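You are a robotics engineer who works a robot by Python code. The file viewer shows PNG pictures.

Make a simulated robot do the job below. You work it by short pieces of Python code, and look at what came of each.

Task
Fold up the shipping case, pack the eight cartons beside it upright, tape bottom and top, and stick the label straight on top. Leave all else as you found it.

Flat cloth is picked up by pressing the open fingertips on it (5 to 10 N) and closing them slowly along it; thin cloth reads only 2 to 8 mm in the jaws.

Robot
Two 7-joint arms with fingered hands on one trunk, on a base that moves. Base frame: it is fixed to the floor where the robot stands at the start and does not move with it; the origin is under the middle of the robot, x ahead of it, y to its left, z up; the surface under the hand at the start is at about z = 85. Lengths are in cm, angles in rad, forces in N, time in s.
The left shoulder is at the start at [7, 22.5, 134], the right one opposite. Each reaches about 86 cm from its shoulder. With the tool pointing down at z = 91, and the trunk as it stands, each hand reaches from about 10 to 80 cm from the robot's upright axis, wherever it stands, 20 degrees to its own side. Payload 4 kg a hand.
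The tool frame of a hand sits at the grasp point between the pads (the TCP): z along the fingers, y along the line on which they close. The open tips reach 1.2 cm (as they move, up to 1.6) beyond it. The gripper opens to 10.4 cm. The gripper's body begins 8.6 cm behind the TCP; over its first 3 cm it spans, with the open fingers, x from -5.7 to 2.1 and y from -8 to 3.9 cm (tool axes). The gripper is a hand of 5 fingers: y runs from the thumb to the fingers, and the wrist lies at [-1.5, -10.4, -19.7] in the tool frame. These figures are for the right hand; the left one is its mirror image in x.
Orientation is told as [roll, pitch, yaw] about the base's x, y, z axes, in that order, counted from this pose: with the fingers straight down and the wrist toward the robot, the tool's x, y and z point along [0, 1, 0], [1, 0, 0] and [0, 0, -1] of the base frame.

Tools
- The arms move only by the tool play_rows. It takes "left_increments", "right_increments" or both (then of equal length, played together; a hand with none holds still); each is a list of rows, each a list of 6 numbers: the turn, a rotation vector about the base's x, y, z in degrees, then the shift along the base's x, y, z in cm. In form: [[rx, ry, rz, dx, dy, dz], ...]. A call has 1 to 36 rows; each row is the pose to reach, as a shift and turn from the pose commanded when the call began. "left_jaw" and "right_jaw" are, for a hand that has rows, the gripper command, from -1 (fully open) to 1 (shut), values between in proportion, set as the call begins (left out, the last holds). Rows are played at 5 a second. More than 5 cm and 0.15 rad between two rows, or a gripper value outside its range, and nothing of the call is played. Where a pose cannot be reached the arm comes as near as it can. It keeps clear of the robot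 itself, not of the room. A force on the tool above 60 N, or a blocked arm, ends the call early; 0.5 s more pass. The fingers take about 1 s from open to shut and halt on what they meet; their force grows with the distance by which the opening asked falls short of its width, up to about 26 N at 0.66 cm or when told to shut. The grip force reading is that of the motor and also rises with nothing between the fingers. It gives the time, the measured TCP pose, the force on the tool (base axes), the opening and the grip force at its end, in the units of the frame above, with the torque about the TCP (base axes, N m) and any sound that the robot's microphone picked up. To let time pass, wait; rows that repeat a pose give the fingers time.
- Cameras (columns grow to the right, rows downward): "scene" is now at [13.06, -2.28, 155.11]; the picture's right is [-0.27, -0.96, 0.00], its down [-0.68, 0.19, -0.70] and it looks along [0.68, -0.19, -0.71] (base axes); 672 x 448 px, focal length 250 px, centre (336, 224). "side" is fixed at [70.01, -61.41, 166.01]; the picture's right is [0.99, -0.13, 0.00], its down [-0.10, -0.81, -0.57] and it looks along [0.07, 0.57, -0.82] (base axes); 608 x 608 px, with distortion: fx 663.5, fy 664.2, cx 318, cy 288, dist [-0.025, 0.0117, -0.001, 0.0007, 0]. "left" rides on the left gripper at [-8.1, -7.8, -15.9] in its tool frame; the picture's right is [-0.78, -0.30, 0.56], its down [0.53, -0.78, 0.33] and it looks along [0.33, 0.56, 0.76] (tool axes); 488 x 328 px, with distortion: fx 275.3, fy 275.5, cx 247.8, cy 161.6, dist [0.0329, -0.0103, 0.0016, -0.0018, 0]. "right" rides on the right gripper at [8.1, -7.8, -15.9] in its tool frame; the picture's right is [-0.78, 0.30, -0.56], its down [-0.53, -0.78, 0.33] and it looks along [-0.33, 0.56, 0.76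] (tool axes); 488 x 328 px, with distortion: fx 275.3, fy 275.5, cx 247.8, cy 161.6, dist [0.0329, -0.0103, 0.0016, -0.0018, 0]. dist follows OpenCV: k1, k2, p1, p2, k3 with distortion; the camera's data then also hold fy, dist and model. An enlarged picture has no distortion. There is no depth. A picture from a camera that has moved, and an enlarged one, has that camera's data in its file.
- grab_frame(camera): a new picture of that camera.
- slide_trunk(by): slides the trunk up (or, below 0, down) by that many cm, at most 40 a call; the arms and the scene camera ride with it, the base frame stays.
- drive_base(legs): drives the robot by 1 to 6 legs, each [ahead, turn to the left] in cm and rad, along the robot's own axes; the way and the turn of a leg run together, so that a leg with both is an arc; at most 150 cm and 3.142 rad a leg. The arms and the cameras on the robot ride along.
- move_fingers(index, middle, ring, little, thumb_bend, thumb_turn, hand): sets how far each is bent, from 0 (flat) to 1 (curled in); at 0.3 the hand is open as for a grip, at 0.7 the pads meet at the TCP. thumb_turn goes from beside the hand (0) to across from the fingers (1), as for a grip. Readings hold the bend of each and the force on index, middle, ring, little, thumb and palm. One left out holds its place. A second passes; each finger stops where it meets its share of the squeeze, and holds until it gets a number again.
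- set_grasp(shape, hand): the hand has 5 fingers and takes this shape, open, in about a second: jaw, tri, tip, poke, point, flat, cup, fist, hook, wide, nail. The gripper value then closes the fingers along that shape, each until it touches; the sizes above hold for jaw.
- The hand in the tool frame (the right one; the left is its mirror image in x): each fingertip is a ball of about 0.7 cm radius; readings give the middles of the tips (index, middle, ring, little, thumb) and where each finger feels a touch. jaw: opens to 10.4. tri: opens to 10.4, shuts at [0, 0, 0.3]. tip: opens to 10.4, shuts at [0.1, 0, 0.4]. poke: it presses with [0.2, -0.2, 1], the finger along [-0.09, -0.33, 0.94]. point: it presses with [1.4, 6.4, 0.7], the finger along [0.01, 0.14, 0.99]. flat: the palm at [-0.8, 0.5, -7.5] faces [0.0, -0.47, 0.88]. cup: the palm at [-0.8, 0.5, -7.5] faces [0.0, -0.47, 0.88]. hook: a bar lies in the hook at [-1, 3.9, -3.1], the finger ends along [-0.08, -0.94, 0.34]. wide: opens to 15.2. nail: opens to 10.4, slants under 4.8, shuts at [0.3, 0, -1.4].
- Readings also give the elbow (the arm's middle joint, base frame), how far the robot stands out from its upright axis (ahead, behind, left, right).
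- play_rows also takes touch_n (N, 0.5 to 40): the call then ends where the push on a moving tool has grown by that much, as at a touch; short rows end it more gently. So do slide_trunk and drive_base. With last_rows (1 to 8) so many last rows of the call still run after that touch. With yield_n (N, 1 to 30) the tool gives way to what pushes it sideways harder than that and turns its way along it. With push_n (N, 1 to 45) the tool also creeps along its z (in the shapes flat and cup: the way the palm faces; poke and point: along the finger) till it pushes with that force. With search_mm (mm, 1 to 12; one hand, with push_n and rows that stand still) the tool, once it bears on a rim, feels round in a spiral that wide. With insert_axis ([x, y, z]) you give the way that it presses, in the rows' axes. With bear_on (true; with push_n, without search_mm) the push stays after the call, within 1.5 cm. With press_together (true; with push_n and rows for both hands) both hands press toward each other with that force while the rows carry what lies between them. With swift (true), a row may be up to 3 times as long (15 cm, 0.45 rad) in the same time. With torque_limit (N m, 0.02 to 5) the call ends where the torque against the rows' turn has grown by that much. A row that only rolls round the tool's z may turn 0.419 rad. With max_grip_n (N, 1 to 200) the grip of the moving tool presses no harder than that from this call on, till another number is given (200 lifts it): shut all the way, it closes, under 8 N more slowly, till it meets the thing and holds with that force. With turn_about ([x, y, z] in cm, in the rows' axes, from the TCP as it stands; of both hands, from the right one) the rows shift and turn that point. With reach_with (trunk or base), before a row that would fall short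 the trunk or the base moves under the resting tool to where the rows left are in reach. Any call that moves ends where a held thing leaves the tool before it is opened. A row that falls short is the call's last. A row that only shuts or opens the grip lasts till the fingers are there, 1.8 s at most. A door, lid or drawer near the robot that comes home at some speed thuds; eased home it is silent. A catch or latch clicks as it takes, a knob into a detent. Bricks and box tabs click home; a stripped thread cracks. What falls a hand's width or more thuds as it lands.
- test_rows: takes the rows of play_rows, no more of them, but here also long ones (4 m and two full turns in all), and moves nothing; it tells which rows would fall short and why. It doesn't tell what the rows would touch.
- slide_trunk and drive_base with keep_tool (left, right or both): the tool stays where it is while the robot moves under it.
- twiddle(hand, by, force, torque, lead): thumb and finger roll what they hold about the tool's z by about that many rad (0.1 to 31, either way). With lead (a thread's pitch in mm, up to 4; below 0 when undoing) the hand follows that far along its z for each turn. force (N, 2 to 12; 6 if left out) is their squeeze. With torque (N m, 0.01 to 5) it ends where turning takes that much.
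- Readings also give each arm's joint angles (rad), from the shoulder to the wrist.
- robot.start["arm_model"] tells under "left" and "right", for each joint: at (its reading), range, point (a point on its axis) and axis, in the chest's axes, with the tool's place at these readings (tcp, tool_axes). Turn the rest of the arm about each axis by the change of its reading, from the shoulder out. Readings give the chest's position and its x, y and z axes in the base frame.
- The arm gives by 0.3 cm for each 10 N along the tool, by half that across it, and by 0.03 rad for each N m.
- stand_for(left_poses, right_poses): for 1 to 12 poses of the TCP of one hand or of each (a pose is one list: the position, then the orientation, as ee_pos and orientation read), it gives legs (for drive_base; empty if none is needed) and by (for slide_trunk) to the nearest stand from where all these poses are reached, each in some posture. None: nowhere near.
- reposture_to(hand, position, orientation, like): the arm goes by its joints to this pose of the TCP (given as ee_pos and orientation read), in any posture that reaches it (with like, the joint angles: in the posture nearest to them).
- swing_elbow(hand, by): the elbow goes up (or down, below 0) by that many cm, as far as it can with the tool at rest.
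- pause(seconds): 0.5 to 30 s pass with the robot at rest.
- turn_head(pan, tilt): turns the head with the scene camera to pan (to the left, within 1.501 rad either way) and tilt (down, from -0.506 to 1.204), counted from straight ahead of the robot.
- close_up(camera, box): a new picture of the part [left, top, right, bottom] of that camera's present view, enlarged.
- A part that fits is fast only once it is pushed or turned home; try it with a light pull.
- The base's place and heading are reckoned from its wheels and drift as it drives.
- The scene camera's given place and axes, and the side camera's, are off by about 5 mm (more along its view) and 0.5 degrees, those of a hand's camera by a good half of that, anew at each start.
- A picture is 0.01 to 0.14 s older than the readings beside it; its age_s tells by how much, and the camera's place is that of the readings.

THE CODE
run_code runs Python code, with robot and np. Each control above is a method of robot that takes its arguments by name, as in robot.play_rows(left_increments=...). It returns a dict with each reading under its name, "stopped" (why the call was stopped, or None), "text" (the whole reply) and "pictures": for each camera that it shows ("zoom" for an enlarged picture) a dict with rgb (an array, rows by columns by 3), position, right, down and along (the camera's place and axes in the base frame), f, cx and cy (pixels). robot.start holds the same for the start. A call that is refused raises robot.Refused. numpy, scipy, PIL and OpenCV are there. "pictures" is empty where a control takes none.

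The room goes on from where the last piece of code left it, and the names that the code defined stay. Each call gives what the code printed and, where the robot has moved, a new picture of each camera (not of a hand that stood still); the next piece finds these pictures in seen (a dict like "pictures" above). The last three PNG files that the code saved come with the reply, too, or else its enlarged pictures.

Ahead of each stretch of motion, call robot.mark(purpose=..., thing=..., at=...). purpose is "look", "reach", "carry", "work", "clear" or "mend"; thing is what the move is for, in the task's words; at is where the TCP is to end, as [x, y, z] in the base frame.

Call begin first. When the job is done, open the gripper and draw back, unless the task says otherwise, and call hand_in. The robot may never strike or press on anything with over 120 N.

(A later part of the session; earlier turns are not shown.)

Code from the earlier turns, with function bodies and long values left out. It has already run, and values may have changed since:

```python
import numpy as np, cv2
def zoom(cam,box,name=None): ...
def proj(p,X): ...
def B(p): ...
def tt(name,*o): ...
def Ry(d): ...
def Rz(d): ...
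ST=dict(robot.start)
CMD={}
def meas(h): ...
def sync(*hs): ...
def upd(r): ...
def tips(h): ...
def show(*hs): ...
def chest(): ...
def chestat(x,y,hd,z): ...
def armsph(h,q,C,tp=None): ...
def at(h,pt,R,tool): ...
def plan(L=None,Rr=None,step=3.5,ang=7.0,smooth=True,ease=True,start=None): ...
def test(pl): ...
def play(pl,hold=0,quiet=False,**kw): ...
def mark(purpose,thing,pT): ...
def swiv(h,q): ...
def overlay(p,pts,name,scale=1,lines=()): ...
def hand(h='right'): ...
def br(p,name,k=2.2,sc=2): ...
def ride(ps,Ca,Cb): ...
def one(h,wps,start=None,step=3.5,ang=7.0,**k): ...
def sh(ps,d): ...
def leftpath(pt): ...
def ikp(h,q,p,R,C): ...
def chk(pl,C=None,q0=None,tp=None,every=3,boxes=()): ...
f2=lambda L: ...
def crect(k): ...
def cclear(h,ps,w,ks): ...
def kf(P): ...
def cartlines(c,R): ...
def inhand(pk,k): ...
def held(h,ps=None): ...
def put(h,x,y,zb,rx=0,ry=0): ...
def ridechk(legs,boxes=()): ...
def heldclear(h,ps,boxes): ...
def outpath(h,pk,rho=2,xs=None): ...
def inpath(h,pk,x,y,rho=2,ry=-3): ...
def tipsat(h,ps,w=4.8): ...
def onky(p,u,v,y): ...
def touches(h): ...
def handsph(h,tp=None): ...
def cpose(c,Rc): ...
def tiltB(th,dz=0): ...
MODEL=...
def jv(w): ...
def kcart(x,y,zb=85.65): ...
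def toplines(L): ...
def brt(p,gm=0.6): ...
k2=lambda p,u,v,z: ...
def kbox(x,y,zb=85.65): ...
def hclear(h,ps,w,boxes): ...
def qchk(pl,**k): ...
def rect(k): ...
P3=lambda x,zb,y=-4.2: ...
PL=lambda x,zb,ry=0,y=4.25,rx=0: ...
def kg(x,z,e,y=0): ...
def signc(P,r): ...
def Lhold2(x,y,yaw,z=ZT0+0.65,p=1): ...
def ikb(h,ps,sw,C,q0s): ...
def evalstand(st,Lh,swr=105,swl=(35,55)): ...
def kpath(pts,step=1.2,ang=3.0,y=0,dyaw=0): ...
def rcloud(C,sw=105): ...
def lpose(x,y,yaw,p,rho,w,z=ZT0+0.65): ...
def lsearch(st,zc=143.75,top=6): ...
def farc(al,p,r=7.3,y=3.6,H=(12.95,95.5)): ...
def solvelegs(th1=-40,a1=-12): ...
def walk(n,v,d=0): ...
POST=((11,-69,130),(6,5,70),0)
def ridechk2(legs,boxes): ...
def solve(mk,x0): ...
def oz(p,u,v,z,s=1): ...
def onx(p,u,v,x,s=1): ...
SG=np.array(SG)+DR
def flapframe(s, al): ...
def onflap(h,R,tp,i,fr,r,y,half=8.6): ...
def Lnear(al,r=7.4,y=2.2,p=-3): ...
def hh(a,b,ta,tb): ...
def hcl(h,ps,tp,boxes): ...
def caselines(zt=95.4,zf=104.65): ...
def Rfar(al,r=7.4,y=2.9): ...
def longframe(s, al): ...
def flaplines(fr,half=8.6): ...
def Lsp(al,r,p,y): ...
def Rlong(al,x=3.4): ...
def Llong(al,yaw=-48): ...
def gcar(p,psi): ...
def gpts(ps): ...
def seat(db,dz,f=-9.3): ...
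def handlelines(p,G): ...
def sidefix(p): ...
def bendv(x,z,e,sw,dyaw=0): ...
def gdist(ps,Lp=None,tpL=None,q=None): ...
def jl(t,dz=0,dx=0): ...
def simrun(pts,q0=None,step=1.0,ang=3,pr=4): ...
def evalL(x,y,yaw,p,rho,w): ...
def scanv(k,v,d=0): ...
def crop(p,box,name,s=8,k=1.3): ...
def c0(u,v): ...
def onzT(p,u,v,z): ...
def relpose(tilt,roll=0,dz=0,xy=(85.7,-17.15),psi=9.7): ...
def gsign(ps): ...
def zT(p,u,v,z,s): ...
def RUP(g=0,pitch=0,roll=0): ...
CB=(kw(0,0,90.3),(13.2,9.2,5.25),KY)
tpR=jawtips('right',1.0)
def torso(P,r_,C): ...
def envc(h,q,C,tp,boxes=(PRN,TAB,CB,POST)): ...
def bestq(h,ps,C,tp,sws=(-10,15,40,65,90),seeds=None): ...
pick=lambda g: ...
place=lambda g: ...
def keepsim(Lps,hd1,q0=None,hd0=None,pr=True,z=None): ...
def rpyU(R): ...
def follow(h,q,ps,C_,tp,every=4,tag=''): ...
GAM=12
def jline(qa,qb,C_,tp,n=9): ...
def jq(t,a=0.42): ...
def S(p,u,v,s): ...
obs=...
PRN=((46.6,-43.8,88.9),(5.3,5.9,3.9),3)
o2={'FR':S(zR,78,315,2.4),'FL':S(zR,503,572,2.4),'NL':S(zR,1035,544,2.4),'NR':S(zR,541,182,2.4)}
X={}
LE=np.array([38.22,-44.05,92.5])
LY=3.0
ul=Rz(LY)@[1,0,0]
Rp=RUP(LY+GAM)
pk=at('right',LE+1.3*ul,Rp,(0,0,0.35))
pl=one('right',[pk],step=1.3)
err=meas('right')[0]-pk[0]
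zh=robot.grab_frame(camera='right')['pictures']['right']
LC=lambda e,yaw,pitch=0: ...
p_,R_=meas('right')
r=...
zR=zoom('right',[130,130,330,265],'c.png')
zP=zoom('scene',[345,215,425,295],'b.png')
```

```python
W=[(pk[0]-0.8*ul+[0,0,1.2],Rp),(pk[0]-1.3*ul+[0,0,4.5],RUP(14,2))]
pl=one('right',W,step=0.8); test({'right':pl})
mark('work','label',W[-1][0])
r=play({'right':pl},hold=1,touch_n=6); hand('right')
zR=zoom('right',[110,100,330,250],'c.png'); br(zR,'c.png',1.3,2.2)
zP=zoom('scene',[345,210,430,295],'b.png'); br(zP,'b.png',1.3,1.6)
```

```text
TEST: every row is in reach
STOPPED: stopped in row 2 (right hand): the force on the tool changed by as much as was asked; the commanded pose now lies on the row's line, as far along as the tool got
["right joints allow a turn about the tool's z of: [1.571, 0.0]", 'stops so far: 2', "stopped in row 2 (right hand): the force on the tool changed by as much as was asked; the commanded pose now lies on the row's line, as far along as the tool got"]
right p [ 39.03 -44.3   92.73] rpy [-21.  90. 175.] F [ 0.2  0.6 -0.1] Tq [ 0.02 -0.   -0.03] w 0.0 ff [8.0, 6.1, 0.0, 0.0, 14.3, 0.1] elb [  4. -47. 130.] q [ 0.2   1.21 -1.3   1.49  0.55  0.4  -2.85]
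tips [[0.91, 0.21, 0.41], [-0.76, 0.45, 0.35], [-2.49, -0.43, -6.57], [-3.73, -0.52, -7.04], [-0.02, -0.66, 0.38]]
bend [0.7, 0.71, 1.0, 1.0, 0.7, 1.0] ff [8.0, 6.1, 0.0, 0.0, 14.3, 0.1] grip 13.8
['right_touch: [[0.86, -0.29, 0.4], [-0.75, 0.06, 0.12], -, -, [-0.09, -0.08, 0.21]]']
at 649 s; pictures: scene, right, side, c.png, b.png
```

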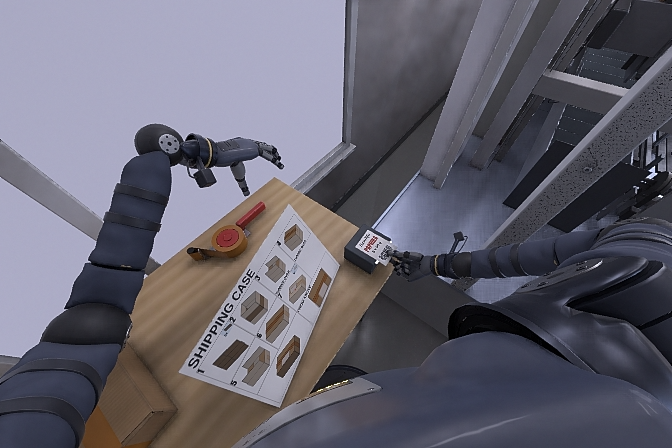

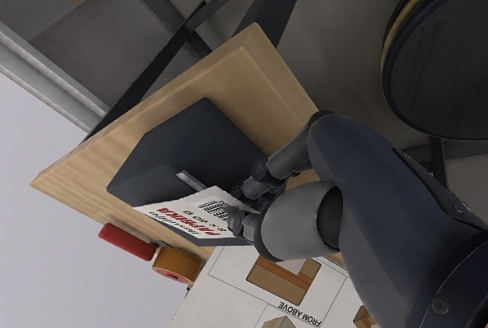

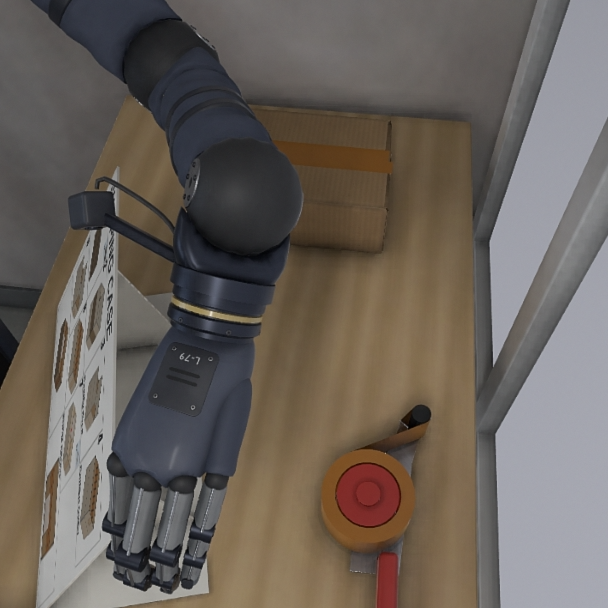

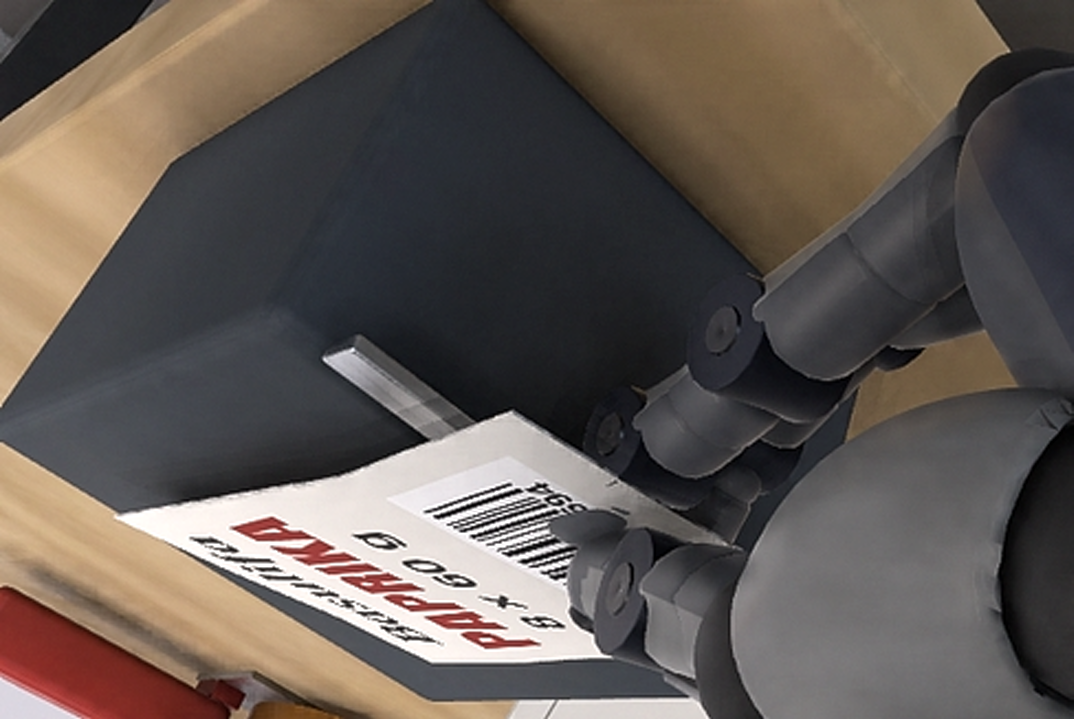

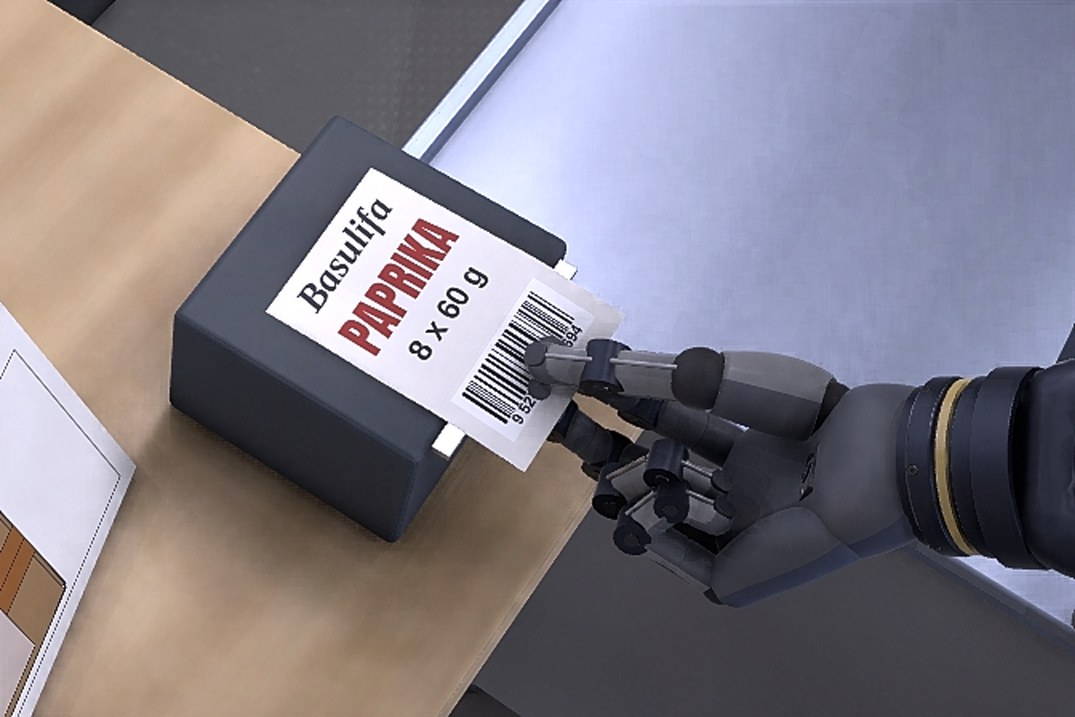

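```python
cur=CMD['right']; C=chest()
W=[(cur[0]+[-0.3,0,2.0],cur[1]),(np.array([40.5,-44.5,101.]),RUP(10,4))]
pl=one('right',W,step=2.2); q=follow('right',np.array(ST['right_joint angles']),pl,C,tpR,every=1); test({'right':pl})
mark('carry','label',place(GAM)[0])
r=play({'right':pl},hold=1); hand('right')
zR=zoom('right',[110,100,330,250],'c.png'); br(zR,'c.png',1.3,2.2)
sc=robot.grab_frame(camera='scene')['pictures']['scene']; u,v=[int(x) for x in proj(sc,[B(meas('right')[0]+[3,0,0])])[0]]
zP=zoom('scene',[u-45,v-40,u+45,v+40],'b.png'); br(zP,'b.png',1.3,1.6)
zl=robot.grab_frame(camera='left')['pictures']['left']; br(zl,'a.png',1.4,2)
```

```text
0 [ 39. -44.  94.] yaw 15 pitch 0 ydown 1.00 [ 0.08  1.23 -1.13  1.53  0.44  0.37 -2.76] sw 129 cl 11.9(6) elb [  3. -47. 131.]
   1 [ 39. -44.  96.] yaw 14 pitch 1 ydown 1.00 [-0.06  1.27 -0.96  1.63  0.37  0.3  -2.69] sw 127 cl 12.2(6) elb [  2. -47. 132.]
   2 [ 39. -44.  98.] yaw 13 pitch 2 ydown 1.00 [-0.18  1.31 -0.8   1.73  0.32  0.21 -2.62] sw 124 cl 12.4(6) elb [  1. -47. 133.]
   3 [ 40. -44. 100.] yaw 11 pitch 3 ydown 1.00 [-0.25  1.35 -0.7   1.82  0.3   0.12 -2.56] sw 122 cl 12.3(6) elb [  0. -47. 135.]
   4 [ 40. -44. 101.] yaw 10 pitch 4 ydown 1.00 [-0.26  1.37 -0.67  1.86  0.29  0.07 -2.52] sw 120 cl 12.1(6) elb [  0. -47. 135.]
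 n 5 margin 0.24 clear 11.9 err 0.0 xmax 41.6
TEST: every row is in reach
["right joints allow a turn about the tool's z of: [0.0, 0.0]", 'stops so far: 2']
right p [ 40.51 -44.26 101.05] rpy [  -1.   86. -171.] F [-0.3  0.1 -0.2] Tq [ 0.01  0.05 -0.01] w 0.0 ff [7.3, 6.4, 0.1, 0.0, 13.6, 0.1] elb [  1. -48. 136.] q [-0.13  1.38 -0.83  1.86  0.75  0.09 -2.96]
tips [[0.98, 0.15, 0.41], [-0.74, 0.59, 0.28], [-2.49, -0.43, -6.57], [-3.73, -0.52, -7.04], [-0.02, -0.66, 0.38]]
bend [0.7, 0.71, 1.0, 1.0, 0.7, 1.0] ff [7.3, 6.4, 0.1, 0.0, 13.6, 0.1] grip 13.7
['right_touch: [[1.05, -0.19, 0.29], [-0.88, 0.11, 0.33], -, -, [0.07, -0.1, 0.34]]']
at 651 s; pictures: scene, right, side, c.png, b.png, a.png
```

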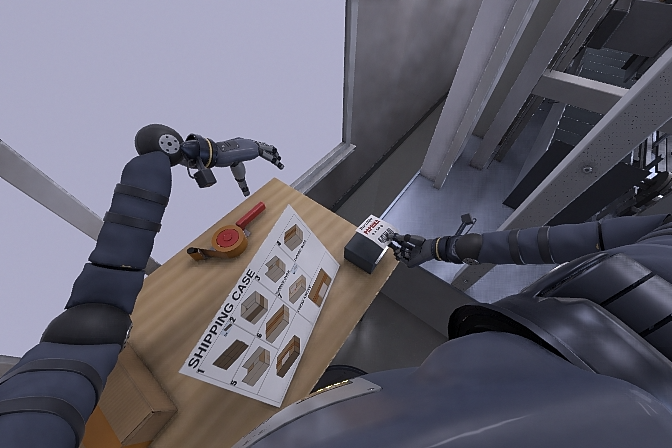

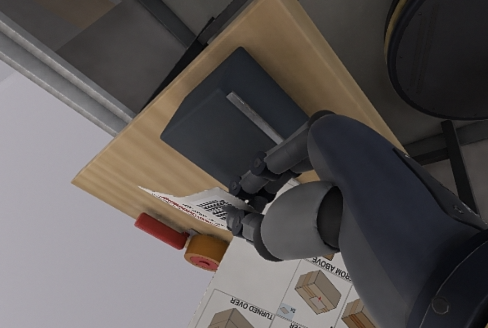

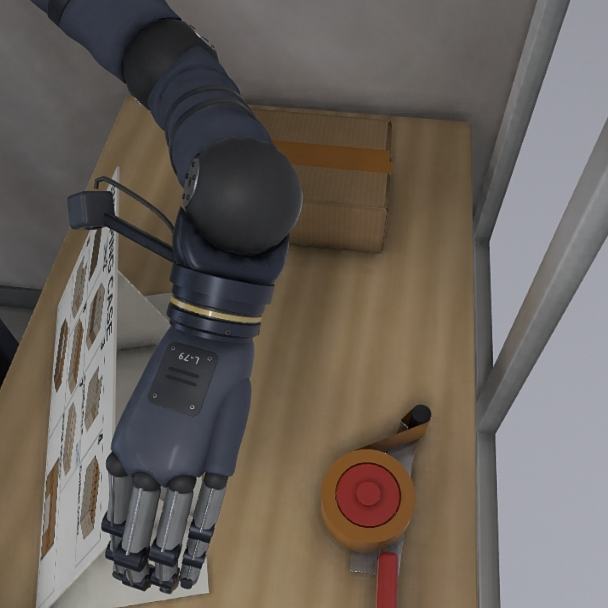

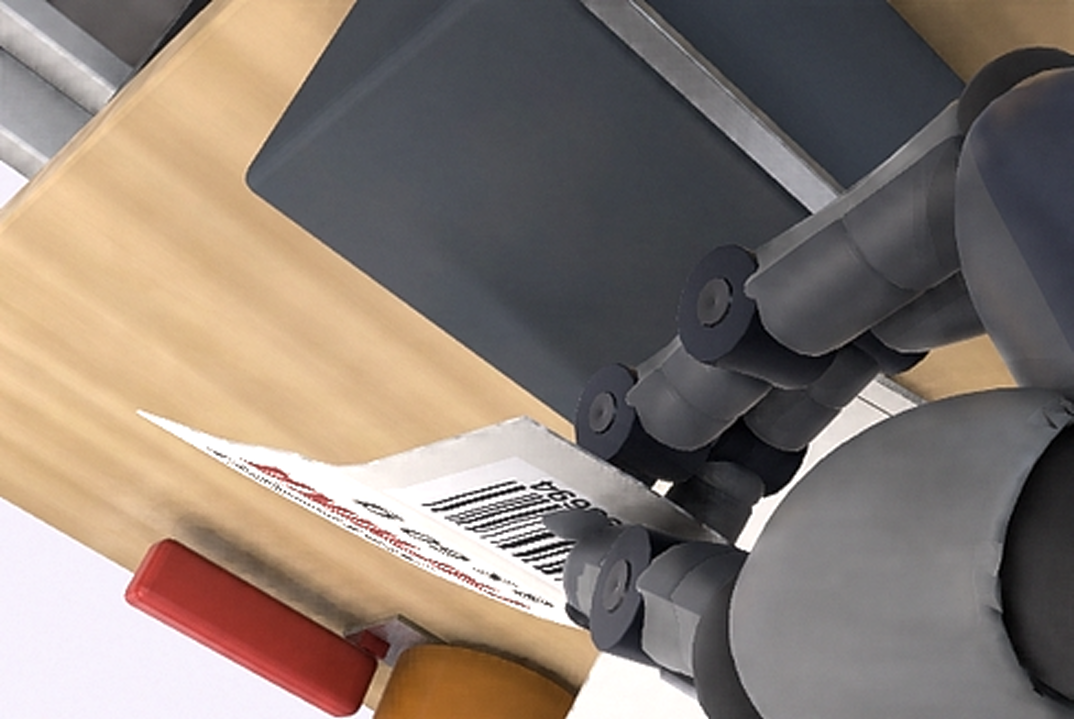

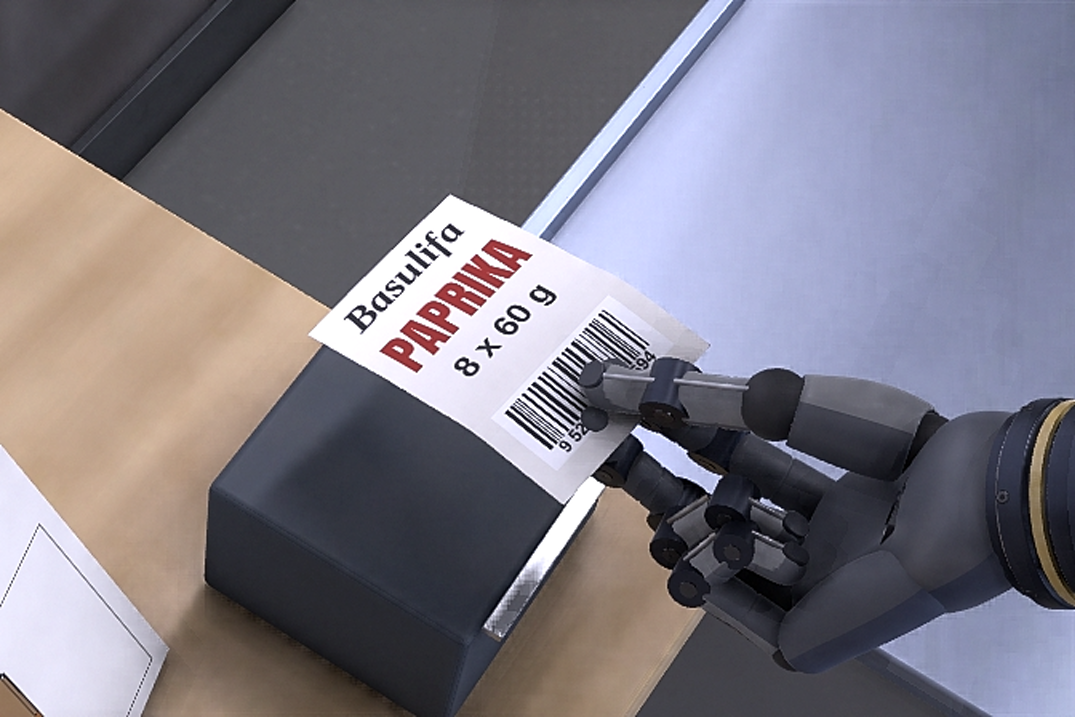

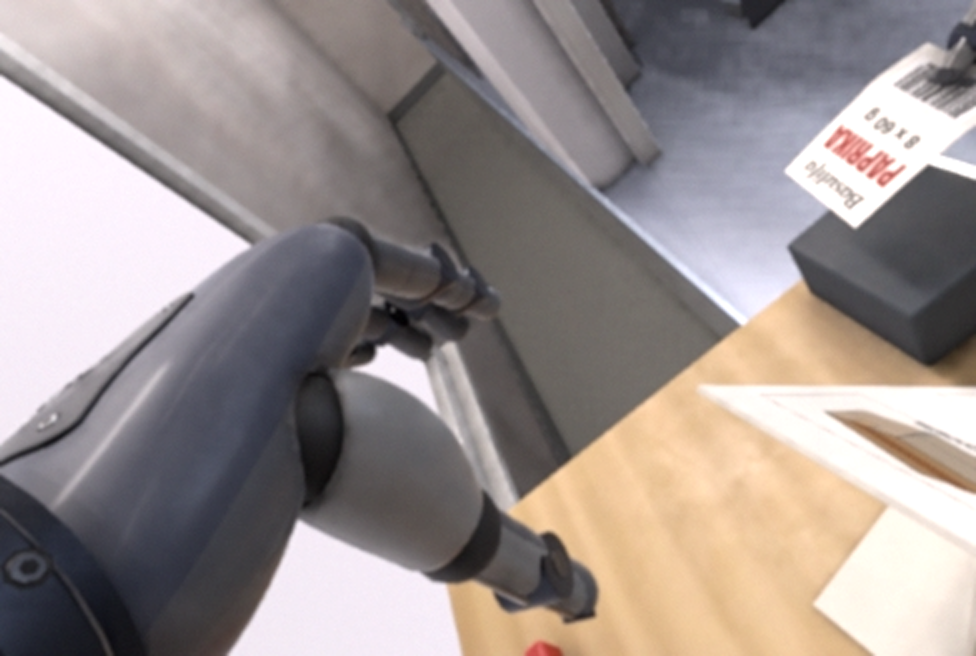

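```python
oc={'FR':[S(zP,449,194,1.6),S(zR,136,410,2.2),S(zl,786,171,2)],'FL':[S(zP,308,334,1.6),S(zl,856,226,2)],'NR':[S(zP,711,345,1.6),S(zR,526,417,2.2)],'R1':[S(zP,620,276,1.6),S(zR,362,463,2.2)]}
p_,R_=meas('right')
for k,o in oc.items(): X[k]=tt(k,*o); print('    tool',(R_.T@(X[k]-p_)).round(2))
C=chest(); qn=np.array(ST['right_joint angles']); C37=chestat(C[0][0],C[0][1],37,C[0][2]); print(np.degrees(np.arctan2(C[1][1,0],C[1][0,0])))
tpS=np.array(ST['right_fingertips'])
car=(np.array([50,-42,120.5]),RUP(-42,12))
for W in ([(np.array([46,-45,110.]),RUP(-8,14)),car],[(np.array([47,-45,108.]),RUP(-4,20)),(np.array([50,-44,115.]),RUP(-22,20)),car]):
    pl=one('right',W,step=3,ang=6)
    for m in ([.5,.5],[.4,0]):
        MODEL[:]=m; q=follow('right',qn.copy(),pl,C,tpS,every=2 if m[1] else 0); print(q.round(2))
    MODEL[:]=[.5,.5]; test({'right':pl})
qc,er=ikb('right',car,90,C,[[1.1,0.3,-1.9,1.5,0.6,-1.5,-0.9]]); print(qc.round(2)); jline(qn,qc,C,tpS)
```

```text
FR [ 49.98 -49.13  99.48] [0.41, 0.16, 0.41]
    tool [6.43 0.98 8.57]
FL [ 50.75 -41.12  99.33] [0.26, 0.26]
    tool [-1.33  1.   10.72]
NR [ 39.26 -47.88 101.66] [0.1, 0.1]
    tool [ 3.34 -0.48 -1.89]
R1 [ 42.92 -48.17 101.69] [0.32, 0.32]
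    tool [ 4.26 -0.76  1.65]
-27.43655419943126
   0 [ 41. -45. 102.] yaw 8 pitch 5 ydown 1.00 [-0.25  1.39 -0.64  1.91  0.49 -0.01 -2.66] sw 118 cl 11.9(6) elb [  0. -47. 136.]
   2 [ 44. -45. 107.] yaw -2 pitch 11 ydown 0.98 [-0.25  1.4  -0.47  2.11  0.53 -0.39 -2.51] sw 106 cl 11.5(6) elb [  1. -48. 137.]
   4 [ 47. -45. 111.] yaw -12 pitch 14 ydown 0.97 [-0.11  1.32 -0.42  2.25  0.58 -0.77 -2.4 ] sw 91 cl 11.6(6) elb [  1. -47. 134.]
   6 [ 48. -44. 115.] yaw -23 pitch 13 ydown 0.97 [ 0.04  1.14 -0.41  2.34  0.5  -1.14 -2.27] sw 75 cl 12.3(6) elb [  4. -46. 129.]
   8 [ 50. -43. 118.] yaw -34 pitch 12 ydown 0.98 [ 0.23  0.94 -0.48  2.4   0.4  -1.52 -2.16] sw 60 cl 13.2(1) elb [  9. -45. 124.]
   10 [ 50. -42. 120.] yaw -42 pitch 12 ydown 0.98 [ 0.42  0.85 -0.64  2.41  0.34 -1.75 -2.  ] sw 57 cl 13.0(1) elb [ 14. -45. 123.]
 n 11 margin 0.10 clear 11.4 err 0.0 xmax 51.3
[ 0.42  0.85 -0.64  2.41  0.34 -1.75 -2.  ]
 n 11 margin 0.02 clear 11.2 err 0.0 xmax 51.3
[ 0.29  0.68 -0.45  2.41  0.23 -1.81 -2.2 ]
TEST: every row is in reach
   0 [ 42. -45. 102.] yaw 8 pitch 6 ydown 0.99 [-0.13  1.4  -0.77  1.9   0.49 -0.01 -2.65] sw 119 cl 11.4(6) elb [  1. -48. 136.]
   2 [ 45. -45. 105.] yaw 1 pitch 14 ydown 0.97 [ 0.25  1.42 -0.98  2.06  0.66 -0.4  -2.6 ] sw 108 cl 9.9(6) elb [  3. -49. 137.]
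   4 [ 48. -45. 109.] yaw -8 pitch 20 ydown 0.94 [ 0.41  1.35 -0.94  2.16  0.75 -0.78 -2.5 ] sw 95 cl 9.4(6) elb [  5. -49. 136.]
   6 [ 50. -44. 114.] yaw -19 pitch 20 ydown 0.94 [ 0.51  1.25 -0.87  2.25  0.7  -1.1  -2.26] sw 84 cl 9.2(6) elb [  7. -49. 134.]
   8 [ 50. -43. 117.] yaw -29 pitch 17 ydown 0.96 [ 0.56  1.15 -0.85  2.34  0.59 -1.35 -2.04] sw 77 cl 9.4(6) elb [ 10. -49. 132.]
   10 [ 50. -42. 120.] yaw -39 pitch 13 ydown 0.97 [ 0.63  1.02 -0.88  2.4   0.46 -1.61 -1.85] sw 71 cl 10.0(6) elb [ 13. -48. 129.]
   11 [ 50. -42. 120.] yaw -42 pitch 12 ydown 0.98 [ 0.67  1.   -0.93  2.41  0.43 -1.67 -1.79] sw 70 cl 10.0(6) elb [ 14. -48. 129.]
 n 12 margin 0.10 clear 9.2 err 0.0 xmax 51.3
[ 0.67  1.   -0.93  2.41  0.43 -1.67 -1.79]
 n 12 margin 0.05 clear 11.5 err 0.0 xmax 51.3
[ 0.36  0.78 -0.55  2.41  0.3  -1.77 -2.07]
TEST: every row is in reach
[ 1.27  1.1  -1.6   2.41  0.54 -1.51 -1.5 ]
   0.0 [ 41. -44. 101.] yaw 10 pitch 4 ydown 1.00 [11.6  6. ] dev 0 xmax 42 ymin -58 zmin 96 elb [  1. -47. 136.]
   0.12 [ 43. -43. 101.] yaw 6 pitch 8 ydown 0.98 [11.  6.] dev 3 xmax 45 ymin -56 zmin 97 elb [  2. -48. 135.]
   0.25 [ 46. -41. 102.] yaw 2 pitch 13 ydown 0.96 [10.4  6. ] dev 5 xmax 47 ymin -54 zmin 98 elb [  4. -48. 134.]
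   0.38 [ 48. -40. 103.] yaw -2 pitch 17 ydown 0.94 [9.8 6. ] dev 6 xmax 49 ymin -54 zmin 100 elb [  6. -49. 133.]
   0.5 [ 49. -39. 105.] yaw -8 pitch 20 ydown 0.92 [9.2 6. ] dev 7 xmax 51 ymin -55 zmin 102 elb [  8. -49. 133.]
   0.62 [ 50. -39. 108.] yaw -15 pitch 22 ydown 0.92 [8.6 6. ] dev 7 xmax 52 ymin -55 zmin 105 elb [ 10. -50. 134.]
   0.75 [ 51. -40. 112.] yaw -24 pitch 21 ydown 0.93 [8. 6.] dev 5 xmax 52 ymin -56 zmin 108 elb [ 12. -50. 135.]
   0.88 [ 51. -41. 116.] yaw -33 pitch 18 ydown 0.95 [7.5 6. ] dev 3 xmax 52 ymin -57 zmin 112 elb [ 15. -51. 136.]
   1.0 [ 50. -42. 121.] yaw -42 pitch 12 ydown 0.98 [7.1 6. ] dev 0 xmax 51 ymin -57 zmin 116 elb [ 17. -51. 138.]
at 651 s; pictures: scene, side
```

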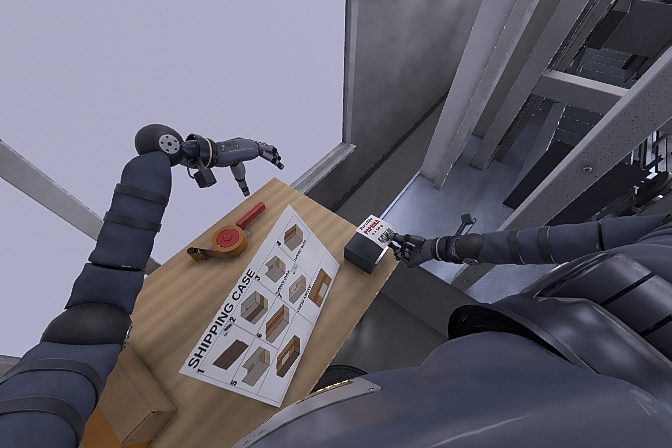

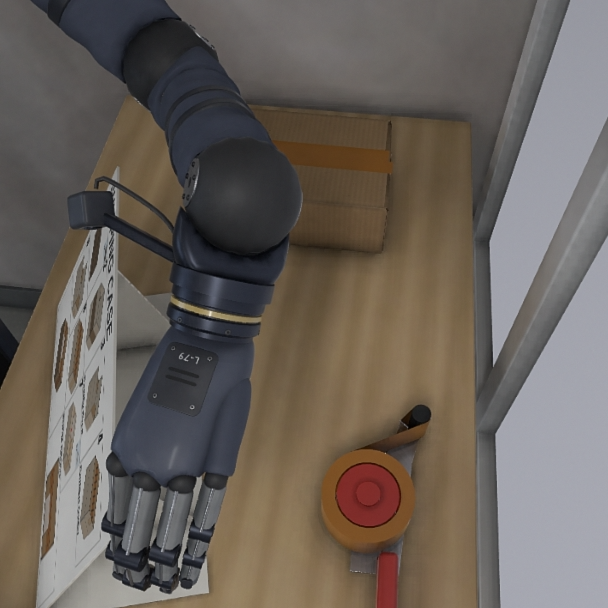

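```python
GAM=15.5
car=(np.array([53.5,-45,120.5]),RUP(-38,12))
pl=one('right',[(np.array([47.5,-45,108.]),RUP(-4,20)),(np.array([52,-45,115.]),RUP(-21,19)),car],step=3.2,ang=6.5)
q=follow('right',qn.copy(),pl,C,tpS,every=3); test({'right':pl})
rd3=ride(car,C,C37); pre=sh(place(GAM),(-0.5,0,5))
p4=plan(None,[(rd3[0]*0.5+pre[0]*0.5+[1,1,2],RUP(20,15)),pre,place(GAM)],step=3.5,start={'right':rd3})['right']
q4=follow('right',q,p4,C37,tpS,every=2,tag='place')
r=play({'right':pl}); hand('right'); print(swiv('right',ST['right_joint angles']))
ridechk2([[0,np.radians(66)]],{'post':POST,'prn':PRN,'case':CB})
Cb=chest(); m_=meas('right')
LT=np.array([[6.43,1.0,8.57],[-1.33,1.0,10.72],[3.34,-0.48,-1.89],[-4,0.5,0.2]])
print(min(signc(*armsph('right',np.array(ST['right_joint angles']),chestat(Cb[0][0],Cb[0][1],hd,Cb[0][2]))) for hd in np.linspace(40,-28,70)), (LT@m_[1].T+m_[0]).round(1))
```

```text
0 [ 42. -45. 102.] yaw 8 pitch 6 ydown 0.99 [-0.13  1.4  -0.77  1.91  0.5  -0.02 -2.65] sw 119 cl 11.4(6) elb [  1. -48. 136.]
   3 [ 48. -45. 108.] yaw -5 pitch 20 ydown 0.94 [ 0.39  1.35 -0.94  2.12  0.78 -0.72 -2.58] sw 97 cl 9.5(6) elb [  5. -49. 136.]
   6 [ 52. -45. 116.] yaw -23 pitch 18 ydown 0.95 [ 0.56  1.15 -0.84  2.22  0.67 -1.22 -2.21] sw 78 cl 9.4(6) elb [ 10. -49. 131.]
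   9 [ 54. -45. 120.] yaw -38 pitch 12 ydown 0.98 [ 0.65  0.99 -0.83  2.27  0.49 -1.53 -1.97] sw 69 cl 10.2(6) elb [ 14. -48. 129.]
 n 10 margin 0.24 clear 9.4 err 0.0 xmax 54.8
TEST: every row is in reach
   0 [ 78.  15. 120.] yaw 25 pitch 12 ydown 0.98 [ 0.67  0.93 -0.87  2.25  0.45 -1.57 -1.93] sw 67 cl 10.8(0) elb [ 65. -21. 128.]
   2 [ 75.  20. 116.] yaw 22 pitch 14 ydown 0.97 [ 0.73  0.72 -1.05  2.15  0.33 -1.68 -1.8 ] sw 63 cl 8.4(0) elb [ 65. -15. 125.]
   4 [ 71.  23. 111.] yaw 19 pitch 15 ydown 0.96 [ 0.74  0.57 -1.19  2.04  0.24 -1.7  -1.65] sw 60 cl 6.5(0) elb [ 64. -10. 123.]
   6 [ 67.  26. 106.] yaw 17 pitch 16 ydown 0.96 [ 0.7   0.44 -1.3   1.92  0.14 -1.67 -1.51] sw 57 cl 3.7(0) elb [ 62.  -7. 120.]
   8 [ 66.  26. 100.] yaw 16 pitch 16 ydown 0.96 [ 0.63  0.4  -1.34  1.76  0.06 -1.53 -1.44] sw 56 cl 1.0(0) elb [ 60.  -7. 118.]
   9 [67. 26. 99.] yaw 16 pitch 16 ydown 0.96 [ 0.62  0.4  -1.35  1.71  0.04 -1.48 -1.43] sw 56 cl -0.1(0) elb [ 60.  -7. 118.]
place n 10 margin 0.26 clear -0.1 err 0.0 xmax 79.5
["right joints allow a turn about the tool's z of: [4.538, -0.873]", 'stops so far: 2']
right p [ 53.29 -44.76 120.54] rpy [  1.  78. 142.] F [-0.4  0.5 -0.2] Tq [-0.01  0.04 -0.02] w 0.0 ff [6.9, 6.9, 0.1, 0.0, 14.0, 0.0] elb [ 14. -47. 125.] q [ 0.51  0.89 -0.65  2.29  0.43 -1.6  -2.07]
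tips [[1.06, 0.19, 0.43], [-0.71, 0.51, 0.3], [-2.49, -0.43, -6.57], [-3.73, -0.52, -7.04], [0.14, -0.53, 0.32]]
bend [0.7, 0.71, 1.0, 1.0, 0.7, 1.0] ff [6.9, 6.9, 0.1, 0.0, 14.0, 0.0] grip 14.3
['right_touch: [[0.94, -0.26, 0.33], [-0.79, 0.1, 0.23], -, -, [0.27, -0.14, 0.33]]']
60.66356136077783
[[0.0, 66.0]] end [19.5  4.4 38.6] {'lwall': 2.8, 'lsign': 10.2, 'lwin': 13.4, 'lpost': 66.1, 'lprn': 35.6, 'lcase': 21.0, 'rwall': 36.7, 'rsign': 4.9, 'rwin': 20.0, 'rpost': 12.1, 'rprn': 24.0, 'rcase': 22.5}
4.8857534027464835 [[ 55.7 -54.9 117.8]
 [ 62.2 -50.1 117.3]
 [ 49.8 -46.3 121.4]
 [ 55.8 -41.7 120. ]]
at 653 s; pictures: scene, right, side
```

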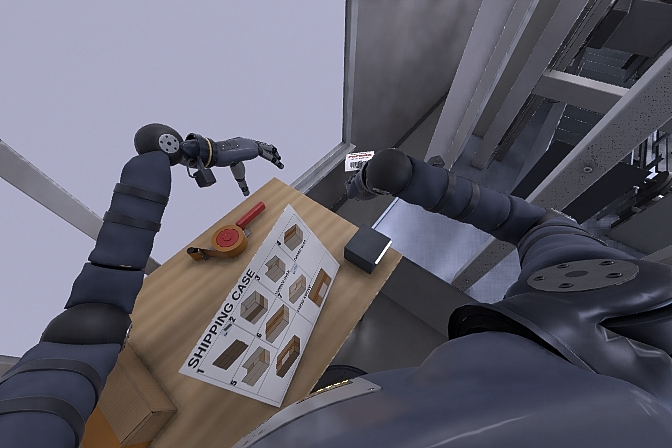

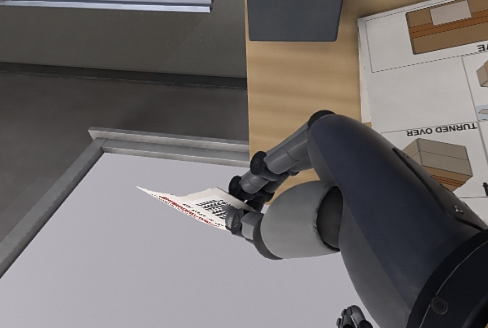

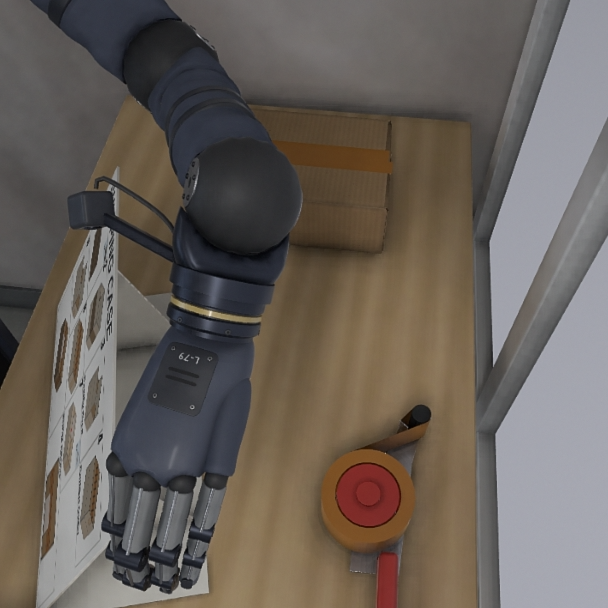

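```python
mark('carry','label',place(GAM)[0])
r=upd(robot.drive_base(legs=[[0,float(np.radians(65))]])); print(r['stopped'],ST['robot x, y, heading']); sync('left','right'); show(); hand('right')
C=chest(); print(C[0],np.degrees(np.arctan2(C[1][1,0],C[1][0,0])))
z2=zoom('scene',[235,150,405,320],'b.png'); overlay(z2,[],'b.png',1.6,caselines(95.5,95.5)[:2]+[SG[[3,0,1]]])
z3=sidefix(zoom('side',[190,60,420,290],'c.png')); overlay(brt(z3),[],'c.png',1.5,caselines(95.5,95.5)[:2])
zl=robot.grab_frame(camera='left')['pictures']['left']; overlay(brt(zl),[],'a.png',2,caselines(95.5,95.5)[:2])
```

```text
None [20.38, -0.34, 0.381]
left p [ 71.73  35.64 118.96] rpy [ -0. -15. -37.] F [0.6 0.2 0.2] Tq [-0.    0.01 -0.04] w 9.36 ff [0.1, 0.0, 0.0, 0.1, 0.0, 0.0] elb [ 31.  45. 124.] q [ 0.89  0.15 -0.65  1.35  1.14 -1.23 -0.59]
right p [ 78.77  12.27 120.74] rpy [   0.   78. -154.] F [-0.2 -1.5 -0.2] Tq [0.02 0.01 0.  ] w 0.0 ff [6.8, 6.3, 0.1, 0.0, 13.0, 0.0] elb [ 63. -24. 125.] q [ 0.51  0.9  -0.65  2.29  0.44 -1.59 -2.08]
tips [[0.82, 0.39, 0.4], [-0.74, 0.39, 0.12], [-2.49, -0.43, -6.57], [-3.73, -0.52, -7.04], [0.14, -0.53, 0.32]]
bend [0.7, 0.71, 1.0, 1.0, 0.71, 1.0] ff [6.8, 6.3, 0.1, 0.0, 13.0, 0.0] grip 13.5
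['right_touch: [[0.76, -0.03, 0.39], [-0.76, 0.0, 0.22], -, -, [0.16, -0.13, 0.31]]']
[ 19.67   4.31 143.31] 35.72161336577747
at 657 s; pictures: scene, right, left, side, b.png, c.png, a.png
```

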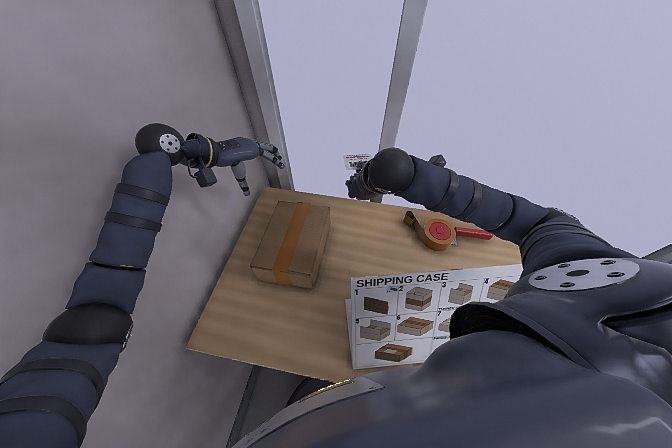

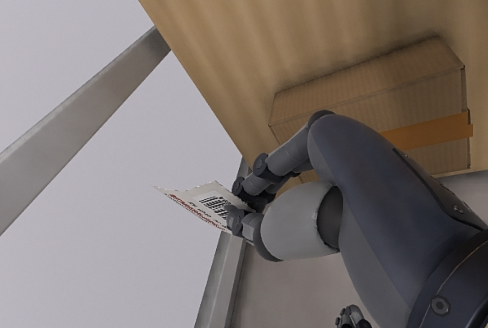

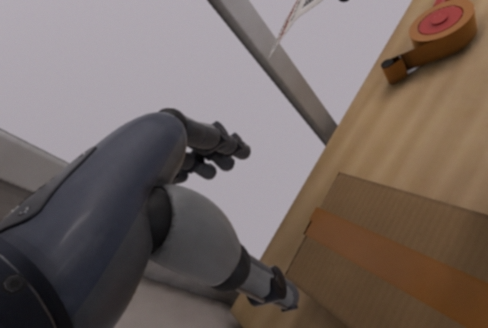

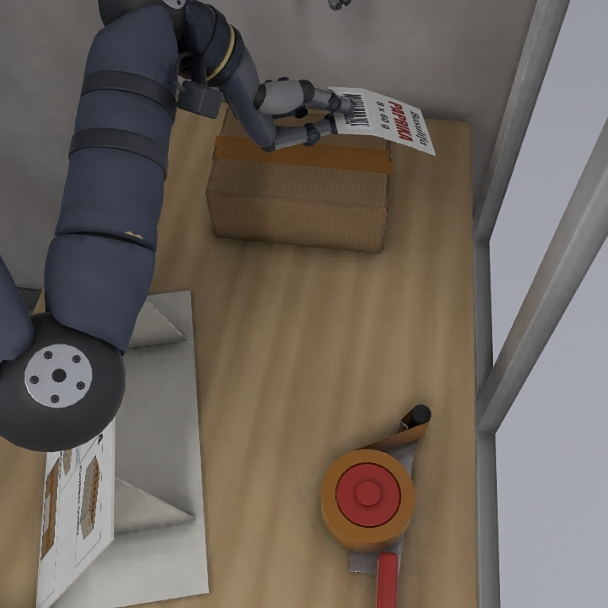

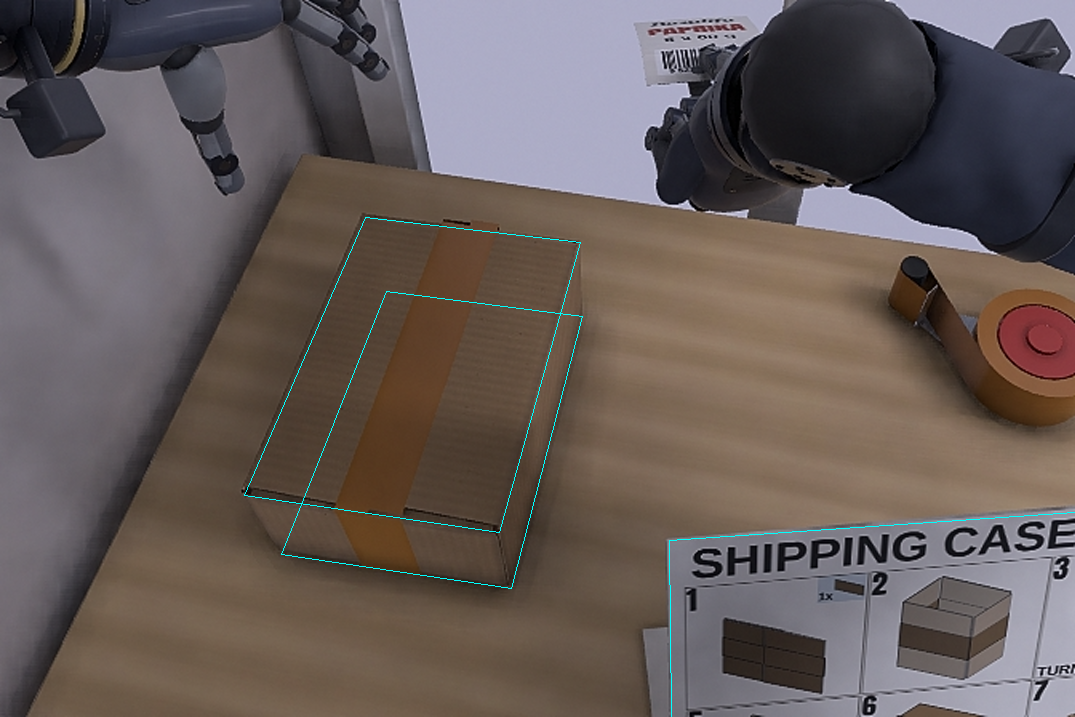

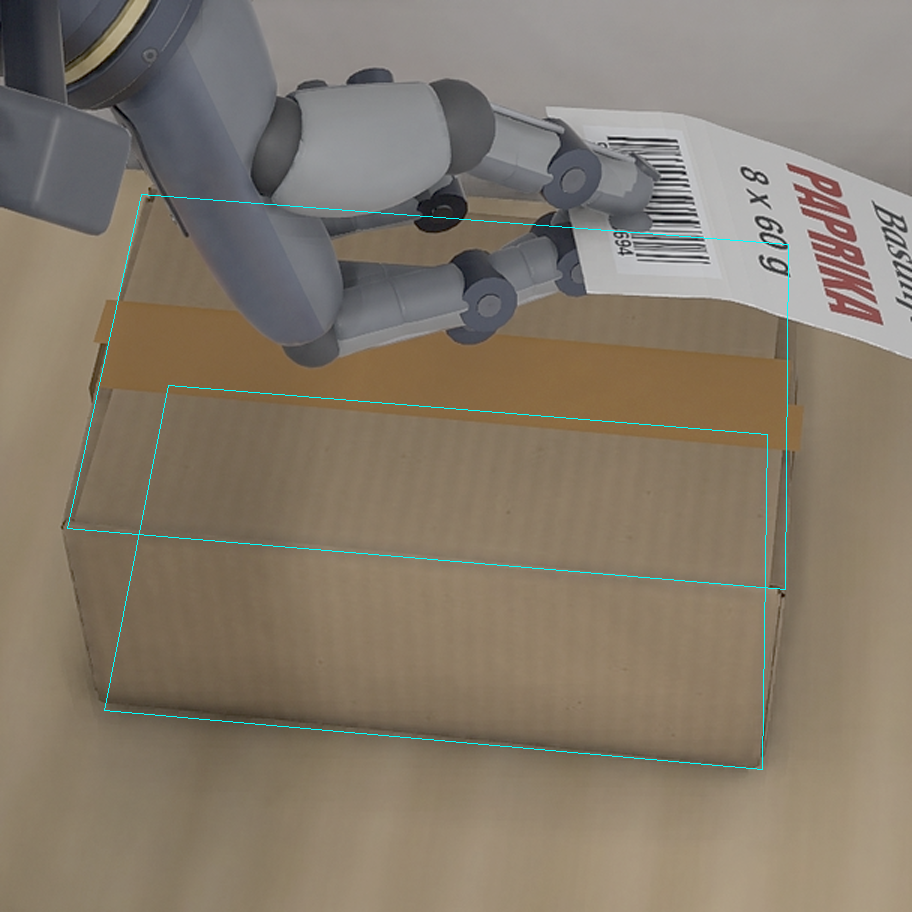

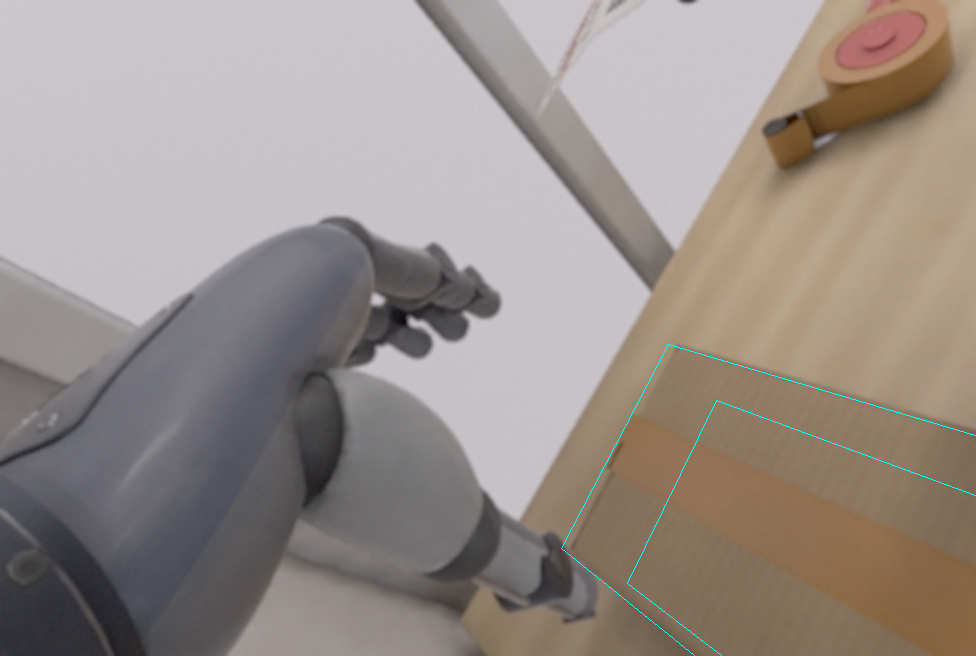

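```python
zS=sidefix(zoom('side',[315,60,445,190],'a.png')); br(zS,'a.png',1.5,1.6)
zR=zoom('right',[130,150,280,251],'c.png'); br(zR,'c.png',1.3,2.2)
zP=zoom('scene',[335,140,385,180],'b.png'); br(zP,'b.png',1.1,1.5)
```

```text
at 657 s; pictures: a.png, c.png, b.png
```

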